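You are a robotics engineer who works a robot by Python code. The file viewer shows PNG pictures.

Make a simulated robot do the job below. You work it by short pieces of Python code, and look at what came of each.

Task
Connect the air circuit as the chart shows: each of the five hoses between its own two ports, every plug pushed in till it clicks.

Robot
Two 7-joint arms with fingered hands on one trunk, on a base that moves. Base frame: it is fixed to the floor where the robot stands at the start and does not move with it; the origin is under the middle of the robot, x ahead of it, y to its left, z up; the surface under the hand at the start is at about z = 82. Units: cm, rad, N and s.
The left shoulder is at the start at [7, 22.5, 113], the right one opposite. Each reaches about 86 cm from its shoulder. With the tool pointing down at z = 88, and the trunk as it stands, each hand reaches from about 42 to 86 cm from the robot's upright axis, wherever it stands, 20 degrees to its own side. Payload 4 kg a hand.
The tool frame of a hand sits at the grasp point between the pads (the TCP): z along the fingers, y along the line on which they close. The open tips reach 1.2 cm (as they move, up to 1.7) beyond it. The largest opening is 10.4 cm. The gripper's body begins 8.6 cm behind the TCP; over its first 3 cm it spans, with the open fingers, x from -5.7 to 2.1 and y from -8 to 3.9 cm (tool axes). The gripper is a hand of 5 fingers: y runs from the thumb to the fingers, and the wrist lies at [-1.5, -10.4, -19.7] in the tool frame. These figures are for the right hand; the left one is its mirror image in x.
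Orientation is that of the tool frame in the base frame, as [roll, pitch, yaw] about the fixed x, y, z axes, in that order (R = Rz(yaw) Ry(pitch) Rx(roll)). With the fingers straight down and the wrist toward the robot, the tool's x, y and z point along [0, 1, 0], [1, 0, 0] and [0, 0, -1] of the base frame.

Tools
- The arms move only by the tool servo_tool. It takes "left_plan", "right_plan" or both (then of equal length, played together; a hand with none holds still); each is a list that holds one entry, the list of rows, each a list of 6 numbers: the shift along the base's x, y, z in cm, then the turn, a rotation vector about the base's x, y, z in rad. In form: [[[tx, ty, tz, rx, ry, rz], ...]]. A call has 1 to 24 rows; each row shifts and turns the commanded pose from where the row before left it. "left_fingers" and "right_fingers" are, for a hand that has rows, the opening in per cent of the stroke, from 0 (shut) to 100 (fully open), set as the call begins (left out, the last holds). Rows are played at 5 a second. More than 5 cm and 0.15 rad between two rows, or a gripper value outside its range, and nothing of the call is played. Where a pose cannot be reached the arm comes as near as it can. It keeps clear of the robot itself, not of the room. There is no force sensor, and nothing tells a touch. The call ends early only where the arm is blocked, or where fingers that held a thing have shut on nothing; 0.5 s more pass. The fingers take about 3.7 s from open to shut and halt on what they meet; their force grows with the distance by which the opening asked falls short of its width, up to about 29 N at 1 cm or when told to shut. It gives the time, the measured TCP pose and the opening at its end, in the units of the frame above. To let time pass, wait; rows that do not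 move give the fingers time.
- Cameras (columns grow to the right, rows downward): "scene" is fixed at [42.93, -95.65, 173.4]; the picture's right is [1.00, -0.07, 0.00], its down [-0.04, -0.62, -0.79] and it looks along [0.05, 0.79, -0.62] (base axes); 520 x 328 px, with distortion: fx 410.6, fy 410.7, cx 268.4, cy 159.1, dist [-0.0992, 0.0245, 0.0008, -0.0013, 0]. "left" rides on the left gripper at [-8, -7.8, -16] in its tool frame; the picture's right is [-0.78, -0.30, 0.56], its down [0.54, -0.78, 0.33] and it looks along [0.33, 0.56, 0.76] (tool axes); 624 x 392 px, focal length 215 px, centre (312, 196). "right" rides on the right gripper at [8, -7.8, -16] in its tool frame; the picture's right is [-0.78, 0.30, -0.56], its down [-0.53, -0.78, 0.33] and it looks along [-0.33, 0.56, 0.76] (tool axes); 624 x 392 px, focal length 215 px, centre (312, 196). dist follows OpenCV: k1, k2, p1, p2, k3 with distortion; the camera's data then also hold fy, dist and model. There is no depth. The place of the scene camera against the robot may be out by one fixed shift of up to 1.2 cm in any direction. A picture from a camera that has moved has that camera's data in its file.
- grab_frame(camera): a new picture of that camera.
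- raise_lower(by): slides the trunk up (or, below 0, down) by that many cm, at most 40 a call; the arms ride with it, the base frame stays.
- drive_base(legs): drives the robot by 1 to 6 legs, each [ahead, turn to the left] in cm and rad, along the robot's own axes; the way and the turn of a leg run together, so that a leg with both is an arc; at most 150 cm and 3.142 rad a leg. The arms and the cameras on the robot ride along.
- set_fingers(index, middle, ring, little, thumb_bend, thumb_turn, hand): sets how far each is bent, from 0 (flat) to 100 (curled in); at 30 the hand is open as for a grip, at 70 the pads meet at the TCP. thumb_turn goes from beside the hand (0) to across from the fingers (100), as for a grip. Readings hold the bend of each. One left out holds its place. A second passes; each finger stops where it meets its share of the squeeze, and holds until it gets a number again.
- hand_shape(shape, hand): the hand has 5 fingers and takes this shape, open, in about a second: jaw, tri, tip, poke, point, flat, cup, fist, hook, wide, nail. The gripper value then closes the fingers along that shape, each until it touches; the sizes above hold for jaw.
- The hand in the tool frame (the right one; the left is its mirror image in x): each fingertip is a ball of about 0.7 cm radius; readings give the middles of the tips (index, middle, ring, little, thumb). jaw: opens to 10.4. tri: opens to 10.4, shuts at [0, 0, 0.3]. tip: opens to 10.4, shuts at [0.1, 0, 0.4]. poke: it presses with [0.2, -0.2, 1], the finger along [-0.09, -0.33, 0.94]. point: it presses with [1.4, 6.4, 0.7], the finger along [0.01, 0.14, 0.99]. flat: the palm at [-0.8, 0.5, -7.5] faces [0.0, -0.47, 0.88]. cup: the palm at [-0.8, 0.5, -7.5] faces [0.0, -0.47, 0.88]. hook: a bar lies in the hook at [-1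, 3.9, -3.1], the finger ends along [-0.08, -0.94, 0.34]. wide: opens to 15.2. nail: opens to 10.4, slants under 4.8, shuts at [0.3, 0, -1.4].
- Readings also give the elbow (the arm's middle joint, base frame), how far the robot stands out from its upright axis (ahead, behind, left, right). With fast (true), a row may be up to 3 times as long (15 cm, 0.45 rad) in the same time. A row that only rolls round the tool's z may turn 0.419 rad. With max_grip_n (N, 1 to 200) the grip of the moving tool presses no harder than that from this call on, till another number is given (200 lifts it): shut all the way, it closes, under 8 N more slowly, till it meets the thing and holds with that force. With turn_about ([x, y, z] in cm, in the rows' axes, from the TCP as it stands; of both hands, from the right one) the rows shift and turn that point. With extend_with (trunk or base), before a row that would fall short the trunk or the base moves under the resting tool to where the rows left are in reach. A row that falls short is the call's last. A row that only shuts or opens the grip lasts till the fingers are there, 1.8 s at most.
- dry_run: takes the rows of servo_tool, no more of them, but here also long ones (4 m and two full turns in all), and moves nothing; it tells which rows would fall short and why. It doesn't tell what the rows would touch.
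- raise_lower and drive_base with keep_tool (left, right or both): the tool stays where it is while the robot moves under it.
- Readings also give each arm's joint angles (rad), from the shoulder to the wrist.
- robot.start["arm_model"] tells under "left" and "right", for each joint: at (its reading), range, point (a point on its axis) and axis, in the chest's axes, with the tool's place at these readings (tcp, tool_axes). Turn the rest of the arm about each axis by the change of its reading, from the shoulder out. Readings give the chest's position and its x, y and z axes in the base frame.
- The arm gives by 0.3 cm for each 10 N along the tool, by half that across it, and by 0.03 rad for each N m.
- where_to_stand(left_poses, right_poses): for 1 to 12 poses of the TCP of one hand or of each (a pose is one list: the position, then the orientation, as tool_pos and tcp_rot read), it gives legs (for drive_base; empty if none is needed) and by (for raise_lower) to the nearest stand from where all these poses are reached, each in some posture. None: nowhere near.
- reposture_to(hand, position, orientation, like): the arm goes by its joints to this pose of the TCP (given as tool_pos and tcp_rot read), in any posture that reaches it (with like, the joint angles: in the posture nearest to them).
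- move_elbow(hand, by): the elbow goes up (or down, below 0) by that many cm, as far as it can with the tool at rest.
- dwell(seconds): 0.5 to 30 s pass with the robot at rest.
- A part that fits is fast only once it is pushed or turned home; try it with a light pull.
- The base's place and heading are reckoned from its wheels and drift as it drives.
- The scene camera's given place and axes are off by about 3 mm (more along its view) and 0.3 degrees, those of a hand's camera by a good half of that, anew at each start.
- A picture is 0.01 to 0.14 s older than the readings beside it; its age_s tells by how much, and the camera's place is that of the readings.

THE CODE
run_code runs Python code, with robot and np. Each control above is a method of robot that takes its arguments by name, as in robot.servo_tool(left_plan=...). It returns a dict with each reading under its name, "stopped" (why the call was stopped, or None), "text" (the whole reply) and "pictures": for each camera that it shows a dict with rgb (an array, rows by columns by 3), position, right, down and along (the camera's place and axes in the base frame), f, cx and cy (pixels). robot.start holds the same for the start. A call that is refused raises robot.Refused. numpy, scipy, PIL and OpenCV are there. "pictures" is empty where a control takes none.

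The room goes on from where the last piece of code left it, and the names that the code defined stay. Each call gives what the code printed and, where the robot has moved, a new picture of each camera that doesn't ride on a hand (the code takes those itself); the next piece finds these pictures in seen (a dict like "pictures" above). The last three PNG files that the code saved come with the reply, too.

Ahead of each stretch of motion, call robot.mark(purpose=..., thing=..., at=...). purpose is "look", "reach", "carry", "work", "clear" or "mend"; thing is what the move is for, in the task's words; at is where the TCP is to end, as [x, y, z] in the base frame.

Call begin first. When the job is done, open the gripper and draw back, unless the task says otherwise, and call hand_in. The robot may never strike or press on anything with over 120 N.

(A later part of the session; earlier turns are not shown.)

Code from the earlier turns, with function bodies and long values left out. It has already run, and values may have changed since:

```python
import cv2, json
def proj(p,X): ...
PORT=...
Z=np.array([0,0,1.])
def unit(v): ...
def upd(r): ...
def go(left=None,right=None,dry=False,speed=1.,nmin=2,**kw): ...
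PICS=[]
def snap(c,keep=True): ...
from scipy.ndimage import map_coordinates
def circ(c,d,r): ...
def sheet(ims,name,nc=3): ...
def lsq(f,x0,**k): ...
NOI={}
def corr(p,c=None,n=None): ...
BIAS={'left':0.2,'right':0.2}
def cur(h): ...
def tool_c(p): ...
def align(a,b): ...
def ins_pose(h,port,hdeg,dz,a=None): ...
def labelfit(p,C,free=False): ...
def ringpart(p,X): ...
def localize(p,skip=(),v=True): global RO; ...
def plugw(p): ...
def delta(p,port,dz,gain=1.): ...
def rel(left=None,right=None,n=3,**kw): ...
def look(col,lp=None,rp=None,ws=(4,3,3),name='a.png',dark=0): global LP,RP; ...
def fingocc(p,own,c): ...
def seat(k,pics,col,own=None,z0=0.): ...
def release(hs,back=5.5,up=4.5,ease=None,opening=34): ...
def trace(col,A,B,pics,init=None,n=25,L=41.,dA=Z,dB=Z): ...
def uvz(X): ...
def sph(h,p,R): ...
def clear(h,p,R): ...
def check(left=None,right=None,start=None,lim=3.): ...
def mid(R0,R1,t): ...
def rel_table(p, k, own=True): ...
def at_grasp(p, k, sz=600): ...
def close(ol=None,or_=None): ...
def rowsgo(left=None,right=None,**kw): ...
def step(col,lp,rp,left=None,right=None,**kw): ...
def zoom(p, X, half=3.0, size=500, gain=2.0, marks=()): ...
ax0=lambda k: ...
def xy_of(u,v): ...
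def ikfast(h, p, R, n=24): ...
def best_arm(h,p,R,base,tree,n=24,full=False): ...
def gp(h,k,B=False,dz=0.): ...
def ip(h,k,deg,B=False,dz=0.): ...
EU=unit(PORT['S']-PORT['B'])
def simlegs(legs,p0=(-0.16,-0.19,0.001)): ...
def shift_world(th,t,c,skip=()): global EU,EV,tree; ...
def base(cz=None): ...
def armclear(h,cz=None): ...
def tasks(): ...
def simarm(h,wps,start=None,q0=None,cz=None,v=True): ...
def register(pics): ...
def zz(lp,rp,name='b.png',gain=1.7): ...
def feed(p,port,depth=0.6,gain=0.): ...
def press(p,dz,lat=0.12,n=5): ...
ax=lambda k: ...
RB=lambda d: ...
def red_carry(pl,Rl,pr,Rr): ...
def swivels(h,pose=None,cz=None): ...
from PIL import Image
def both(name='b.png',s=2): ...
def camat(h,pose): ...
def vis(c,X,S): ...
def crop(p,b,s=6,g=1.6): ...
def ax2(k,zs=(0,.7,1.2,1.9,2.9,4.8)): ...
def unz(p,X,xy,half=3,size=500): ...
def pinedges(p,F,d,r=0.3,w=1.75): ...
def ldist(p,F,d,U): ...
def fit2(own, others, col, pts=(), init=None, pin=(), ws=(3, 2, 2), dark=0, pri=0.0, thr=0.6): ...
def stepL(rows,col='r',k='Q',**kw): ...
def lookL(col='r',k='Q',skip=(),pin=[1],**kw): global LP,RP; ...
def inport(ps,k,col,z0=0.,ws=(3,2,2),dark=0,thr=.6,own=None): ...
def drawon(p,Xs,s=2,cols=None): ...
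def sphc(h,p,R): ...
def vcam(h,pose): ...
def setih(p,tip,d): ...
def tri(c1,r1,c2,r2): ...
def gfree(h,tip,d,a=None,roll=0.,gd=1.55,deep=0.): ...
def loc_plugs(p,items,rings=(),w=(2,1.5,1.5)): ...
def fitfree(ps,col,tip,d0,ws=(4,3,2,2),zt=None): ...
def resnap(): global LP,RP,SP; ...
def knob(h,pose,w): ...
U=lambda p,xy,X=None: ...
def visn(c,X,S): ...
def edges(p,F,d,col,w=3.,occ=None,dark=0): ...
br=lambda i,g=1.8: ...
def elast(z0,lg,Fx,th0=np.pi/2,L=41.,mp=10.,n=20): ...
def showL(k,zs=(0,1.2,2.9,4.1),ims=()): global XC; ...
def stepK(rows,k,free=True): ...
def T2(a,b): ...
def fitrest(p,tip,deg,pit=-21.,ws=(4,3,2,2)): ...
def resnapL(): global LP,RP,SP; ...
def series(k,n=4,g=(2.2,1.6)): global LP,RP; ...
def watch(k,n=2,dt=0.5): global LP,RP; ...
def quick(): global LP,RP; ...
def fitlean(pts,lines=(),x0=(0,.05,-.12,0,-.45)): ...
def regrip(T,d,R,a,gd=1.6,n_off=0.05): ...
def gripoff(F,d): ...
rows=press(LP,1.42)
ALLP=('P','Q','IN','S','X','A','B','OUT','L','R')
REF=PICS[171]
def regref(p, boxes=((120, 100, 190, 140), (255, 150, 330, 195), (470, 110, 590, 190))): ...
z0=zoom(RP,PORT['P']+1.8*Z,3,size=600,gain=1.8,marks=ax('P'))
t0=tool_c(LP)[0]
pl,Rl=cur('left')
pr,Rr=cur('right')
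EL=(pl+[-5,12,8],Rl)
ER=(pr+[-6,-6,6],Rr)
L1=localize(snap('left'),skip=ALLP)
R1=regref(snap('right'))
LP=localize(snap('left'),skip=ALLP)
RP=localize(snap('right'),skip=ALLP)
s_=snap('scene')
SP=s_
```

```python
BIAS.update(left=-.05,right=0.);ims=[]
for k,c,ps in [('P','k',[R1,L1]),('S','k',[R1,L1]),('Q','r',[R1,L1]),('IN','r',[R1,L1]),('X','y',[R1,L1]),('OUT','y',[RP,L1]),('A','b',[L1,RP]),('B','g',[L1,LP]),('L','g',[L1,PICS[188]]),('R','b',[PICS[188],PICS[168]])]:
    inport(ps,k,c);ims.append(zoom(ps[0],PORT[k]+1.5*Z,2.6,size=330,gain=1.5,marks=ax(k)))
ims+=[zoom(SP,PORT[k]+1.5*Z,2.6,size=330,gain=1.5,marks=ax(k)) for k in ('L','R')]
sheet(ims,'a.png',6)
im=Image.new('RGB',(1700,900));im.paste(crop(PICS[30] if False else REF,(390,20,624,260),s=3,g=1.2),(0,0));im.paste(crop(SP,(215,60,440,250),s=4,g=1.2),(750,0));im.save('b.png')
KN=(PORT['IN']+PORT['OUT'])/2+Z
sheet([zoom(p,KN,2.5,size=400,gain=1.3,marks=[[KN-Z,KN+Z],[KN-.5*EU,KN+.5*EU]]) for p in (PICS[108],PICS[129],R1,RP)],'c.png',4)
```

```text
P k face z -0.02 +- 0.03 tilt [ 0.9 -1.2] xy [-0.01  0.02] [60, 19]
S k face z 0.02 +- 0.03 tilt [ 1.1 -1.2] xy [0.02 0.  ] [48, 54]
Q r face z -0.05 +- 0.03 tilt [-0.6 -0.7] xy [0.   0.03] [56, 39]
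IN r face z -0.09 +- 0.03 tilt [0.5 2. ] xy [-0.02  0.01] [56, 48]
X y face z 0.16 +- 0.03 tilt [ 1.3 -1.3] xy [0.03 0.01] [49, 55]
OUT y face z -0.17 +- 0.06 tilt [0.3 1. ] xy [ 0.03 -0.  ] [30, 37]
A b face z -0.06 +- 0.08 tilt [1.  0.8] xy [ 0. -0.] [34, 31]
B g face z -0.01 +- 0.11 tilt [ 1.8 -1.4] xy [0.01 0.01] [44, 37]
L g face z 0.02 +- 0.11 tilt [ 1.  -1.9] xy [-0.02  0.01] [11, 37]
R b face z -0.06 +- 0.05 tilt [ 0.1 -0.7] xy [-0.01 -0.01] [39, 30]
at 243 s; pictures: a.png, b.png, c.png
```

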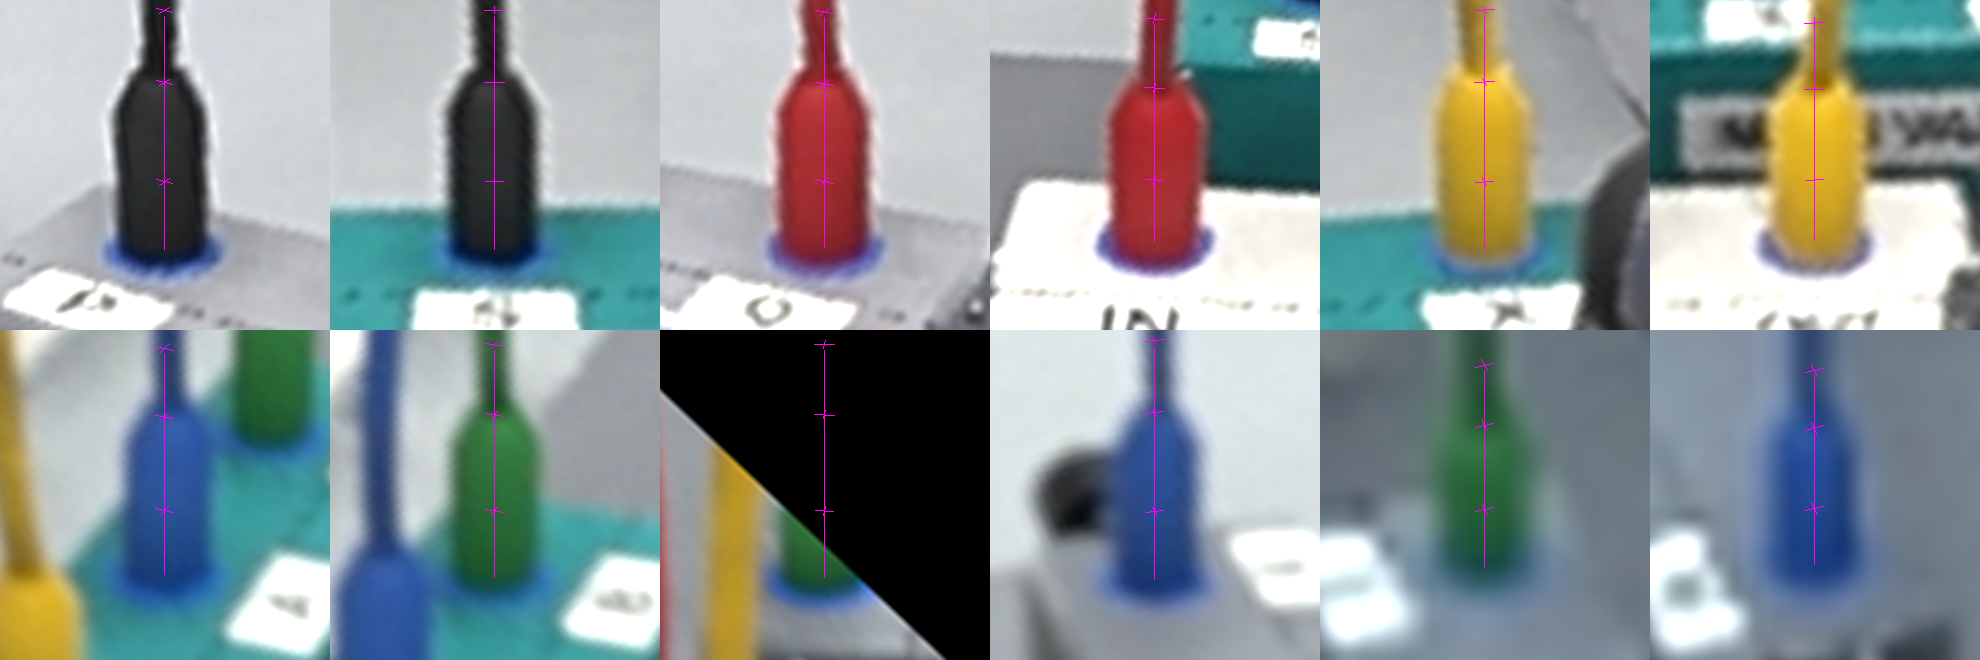

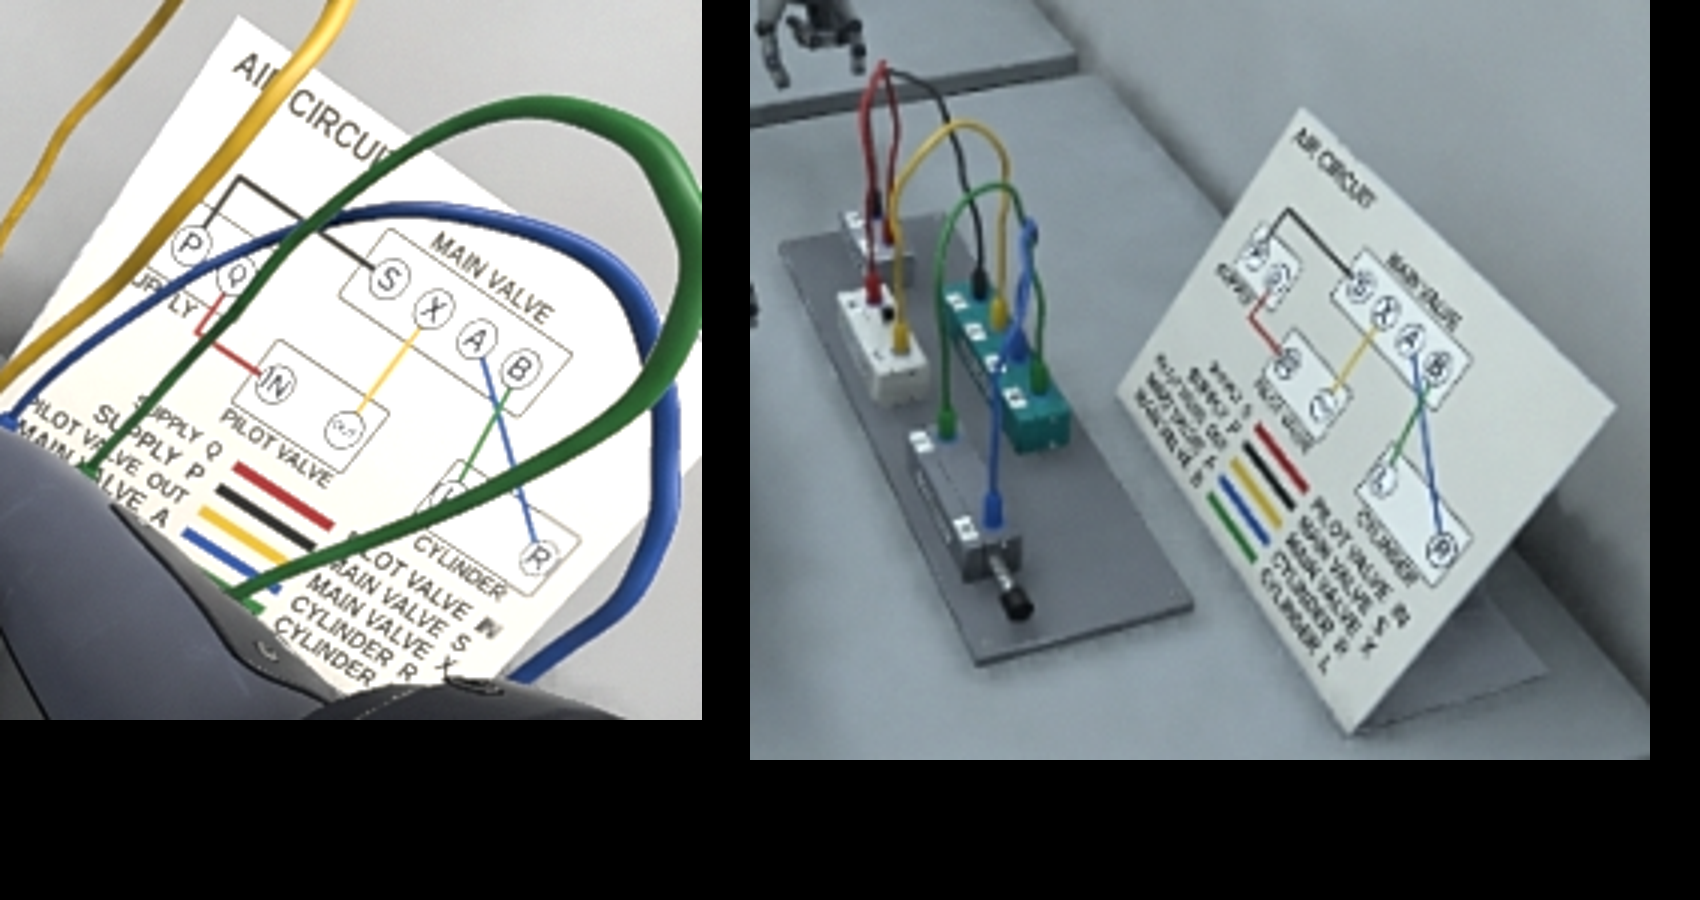

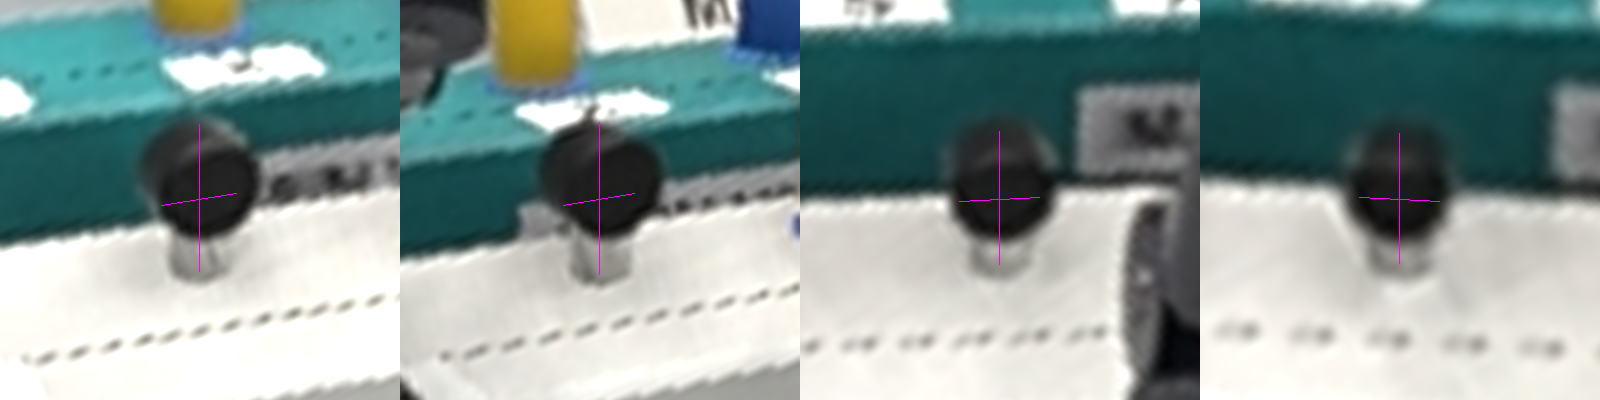

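```python
for i in (108,129,138,147,168,188,201,265):
    p=PICS[i];print(i,p['cam'],end=' ');inport([p],'X','y')
Xm=(PORT['S']+PORT['A'])/2+1.5*Z;mk=[[PORT['S']+z*Z-1.5*EU,PORT['B']+z*Z+1.5*EU] for z in (0,2.36,2.9)]
sheet([zoom(p,Xm,7,size=900,gain=1.3,marks=mk) for p in (R1,L1)],'a.png',2)
```

```text
108 right X y face z 0.15 +- 0.05 tilt [ 0.1 -1.1] xy [0.   0.02] [52]
129 right X y face z 0.09 +- 0.07 tilt [ 2.5 -1.9] xy [-0. -0.] [46]
138 right X y face z 0.19 +- 0.17 tilt [ 3.3 -2.1] xy [-0.11  0.02] [75]
147 right X y face z 0.19 +- 0.08 tilt [ 1.6 -2.2] xy [0. 0.] [46]
168 right X y face z 0.17 +- 0.08 tilt [ 2.3 -2.5] xy [0. 0.] [47]
188 left X y face z 0.11 +- 0.08 tilt [-0.7 -0.6] xy [-0.02 -0.  ] [57]
201 left X y face z 0.17 +- 0.07 tilt [ 2.  -2.2] xy [0. 0.] [53]
265 left X y face z 0.19 +- 0.07 tilt [ 2.  -2.4] xy [0.02 0.02] [56]
at 243 s; pictures: a.png
```

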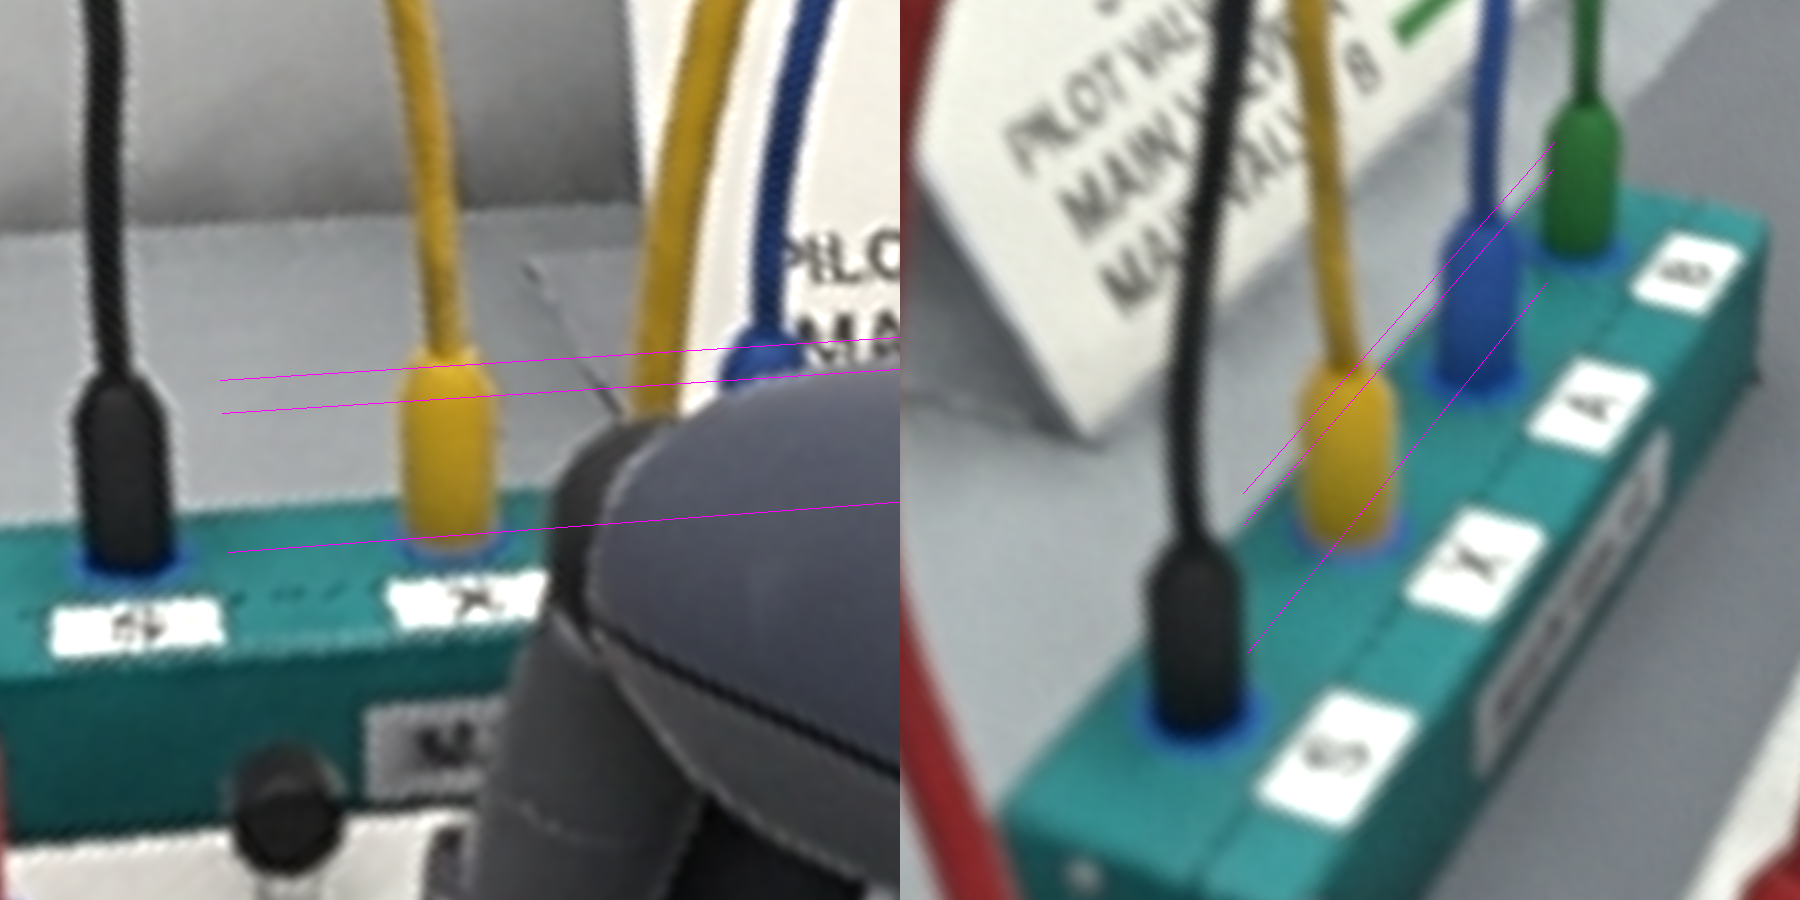

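```python
ims=[]
for i,k in [(138,'X'),(138,'A'),(138,'B'),(138,'OUT'),(132,'X'),(133,'X'),(133,'A'),(133,'OUT')]:
    p=PICS[i]
    if p['cam']!='right': p=PICS[129]
    ims.append(zoom(p,PORT[k]+.3*Z,1.4,size=450,gain=1.4,marks=[np.r_[circ(PORT[k],Z,.72),circ(PORT[k],Z,.72)[:1]]]))
sheet(ims,'a.png',4)
# profiles down the plug's centre line, in plug-height units
def prof(p,k,z):
    q=corr(p);u=unit(np.r_[(q['position']-PORT[k])[:2],0]);X=PORT[k]+.72*u+z[:,None]*Z;s=np.cross(u,Z)
    return np.mean([np.c_[[map_coordinates(p['rgb'][...,c].astype(float),proj(q,X+o*s).T[::-1],order=1) for c in range(3)]].T for o in (-.12,0,.12)],axis=0)
z=np.arange(.6,-.75,-.05)
for i in (138,150,156,120,129):
    for k,c in (('X','y'),('A','b'),('B','g'),('OUT','y')):
        P_=prof(PICS[i],k,z);Y=P_@[.299,.587,.114];s={'y':(P_[:,0]-P_[:,2]),'g':P_[:,1]-P_[:,2],'b':P_[:,2]-P_[:,1]}[c]
        if c in 'yg':
            h=(s[:4].mean()+s.min())/2;j=np.argmax(s<h);print(i,k,'colour edge at z %.2f'%np.interp(-h,-s[j-1:j+1],z[j-1:j+1]) if j>0 else 'hidden','contrast %.0f'%(s[:4].mean()-s.min()))
```

```text
138 X colour edge at z 0.03 contrast 200
138 B colour edge at z 0.13 contrast 78
138 OUT colour edge at z 0.07 contrast 139
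150 X colour edge at z 0.09 contrast 160
150 B colour edge at z 0.21 contrast 57
150 OUT colour edge at z 0.14 contrast 111
156 X colour edge at z 0.08 contrast 155
156 B colour edge at z 0.20 contrast 54
156 OUT colour edge at z 0.16 contrast 108
120 X colour edge at z 0.15 contrast 108
120 B colour edge at z 0.22 contrast 45
120 OUT colour edge at z 0.14 contrast 102
129 X colour edge at z 0.17 contrast 121
129 B colour edge at z 0.25 contrast 44
129 OUT colour edge at z 0.15 contrast 117
at 243 s; pictures: a.png
```

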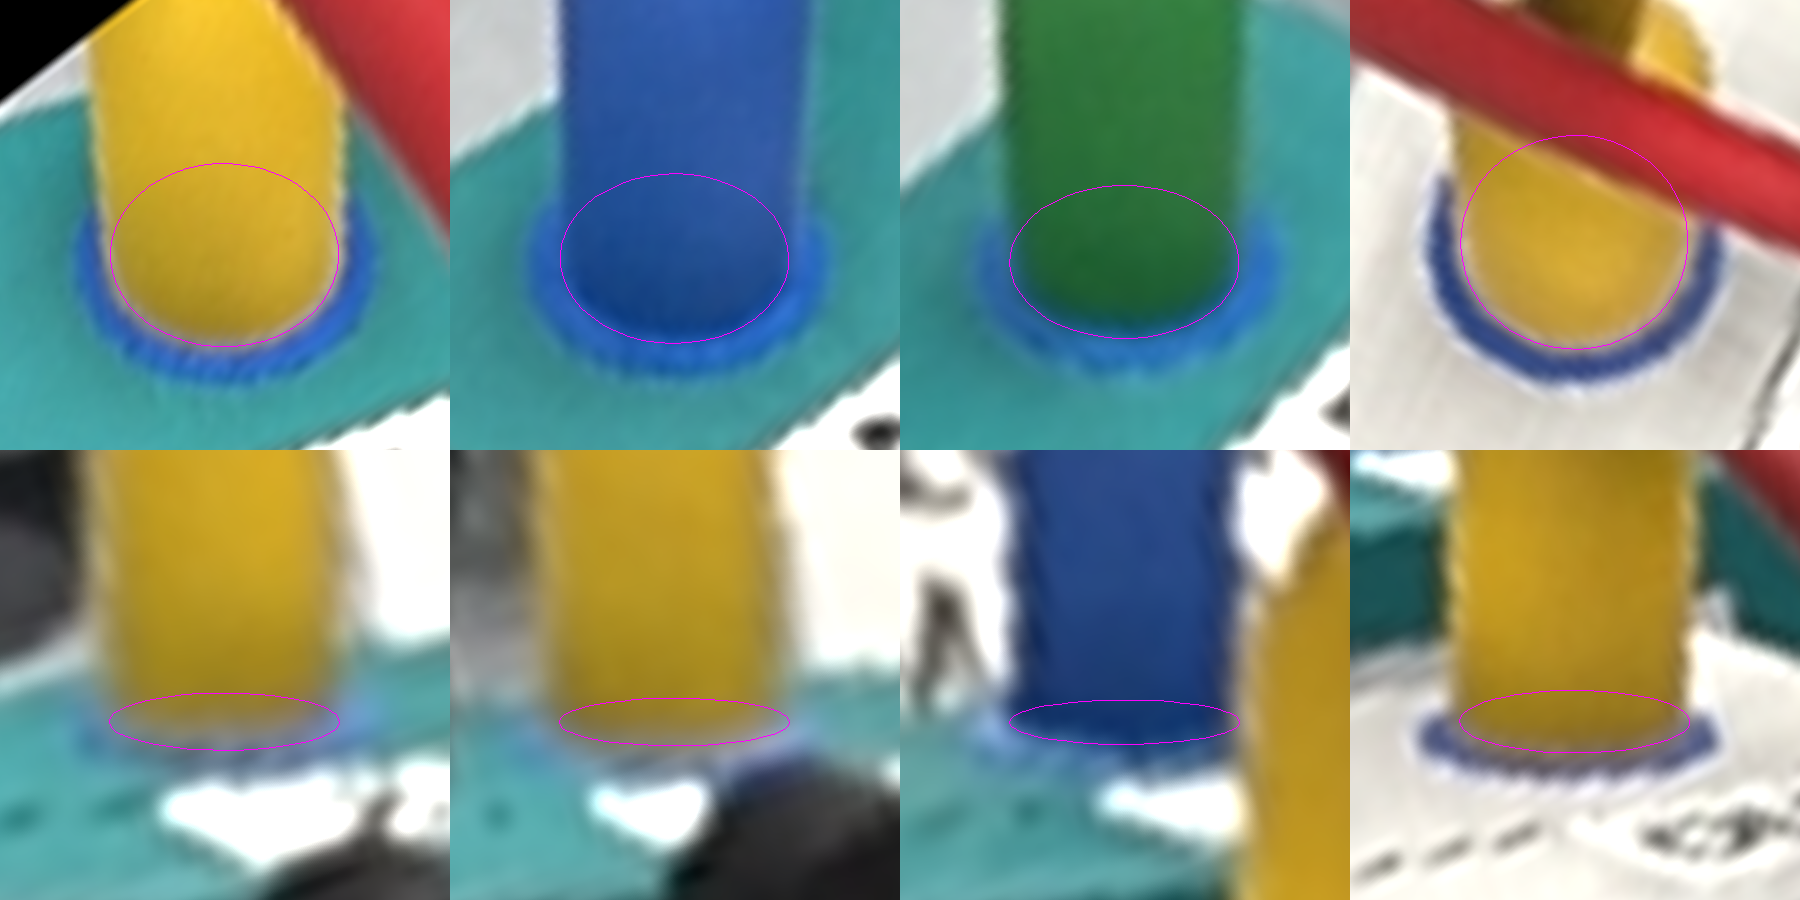

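Request:
hand_in()

```text
Handed in.
```

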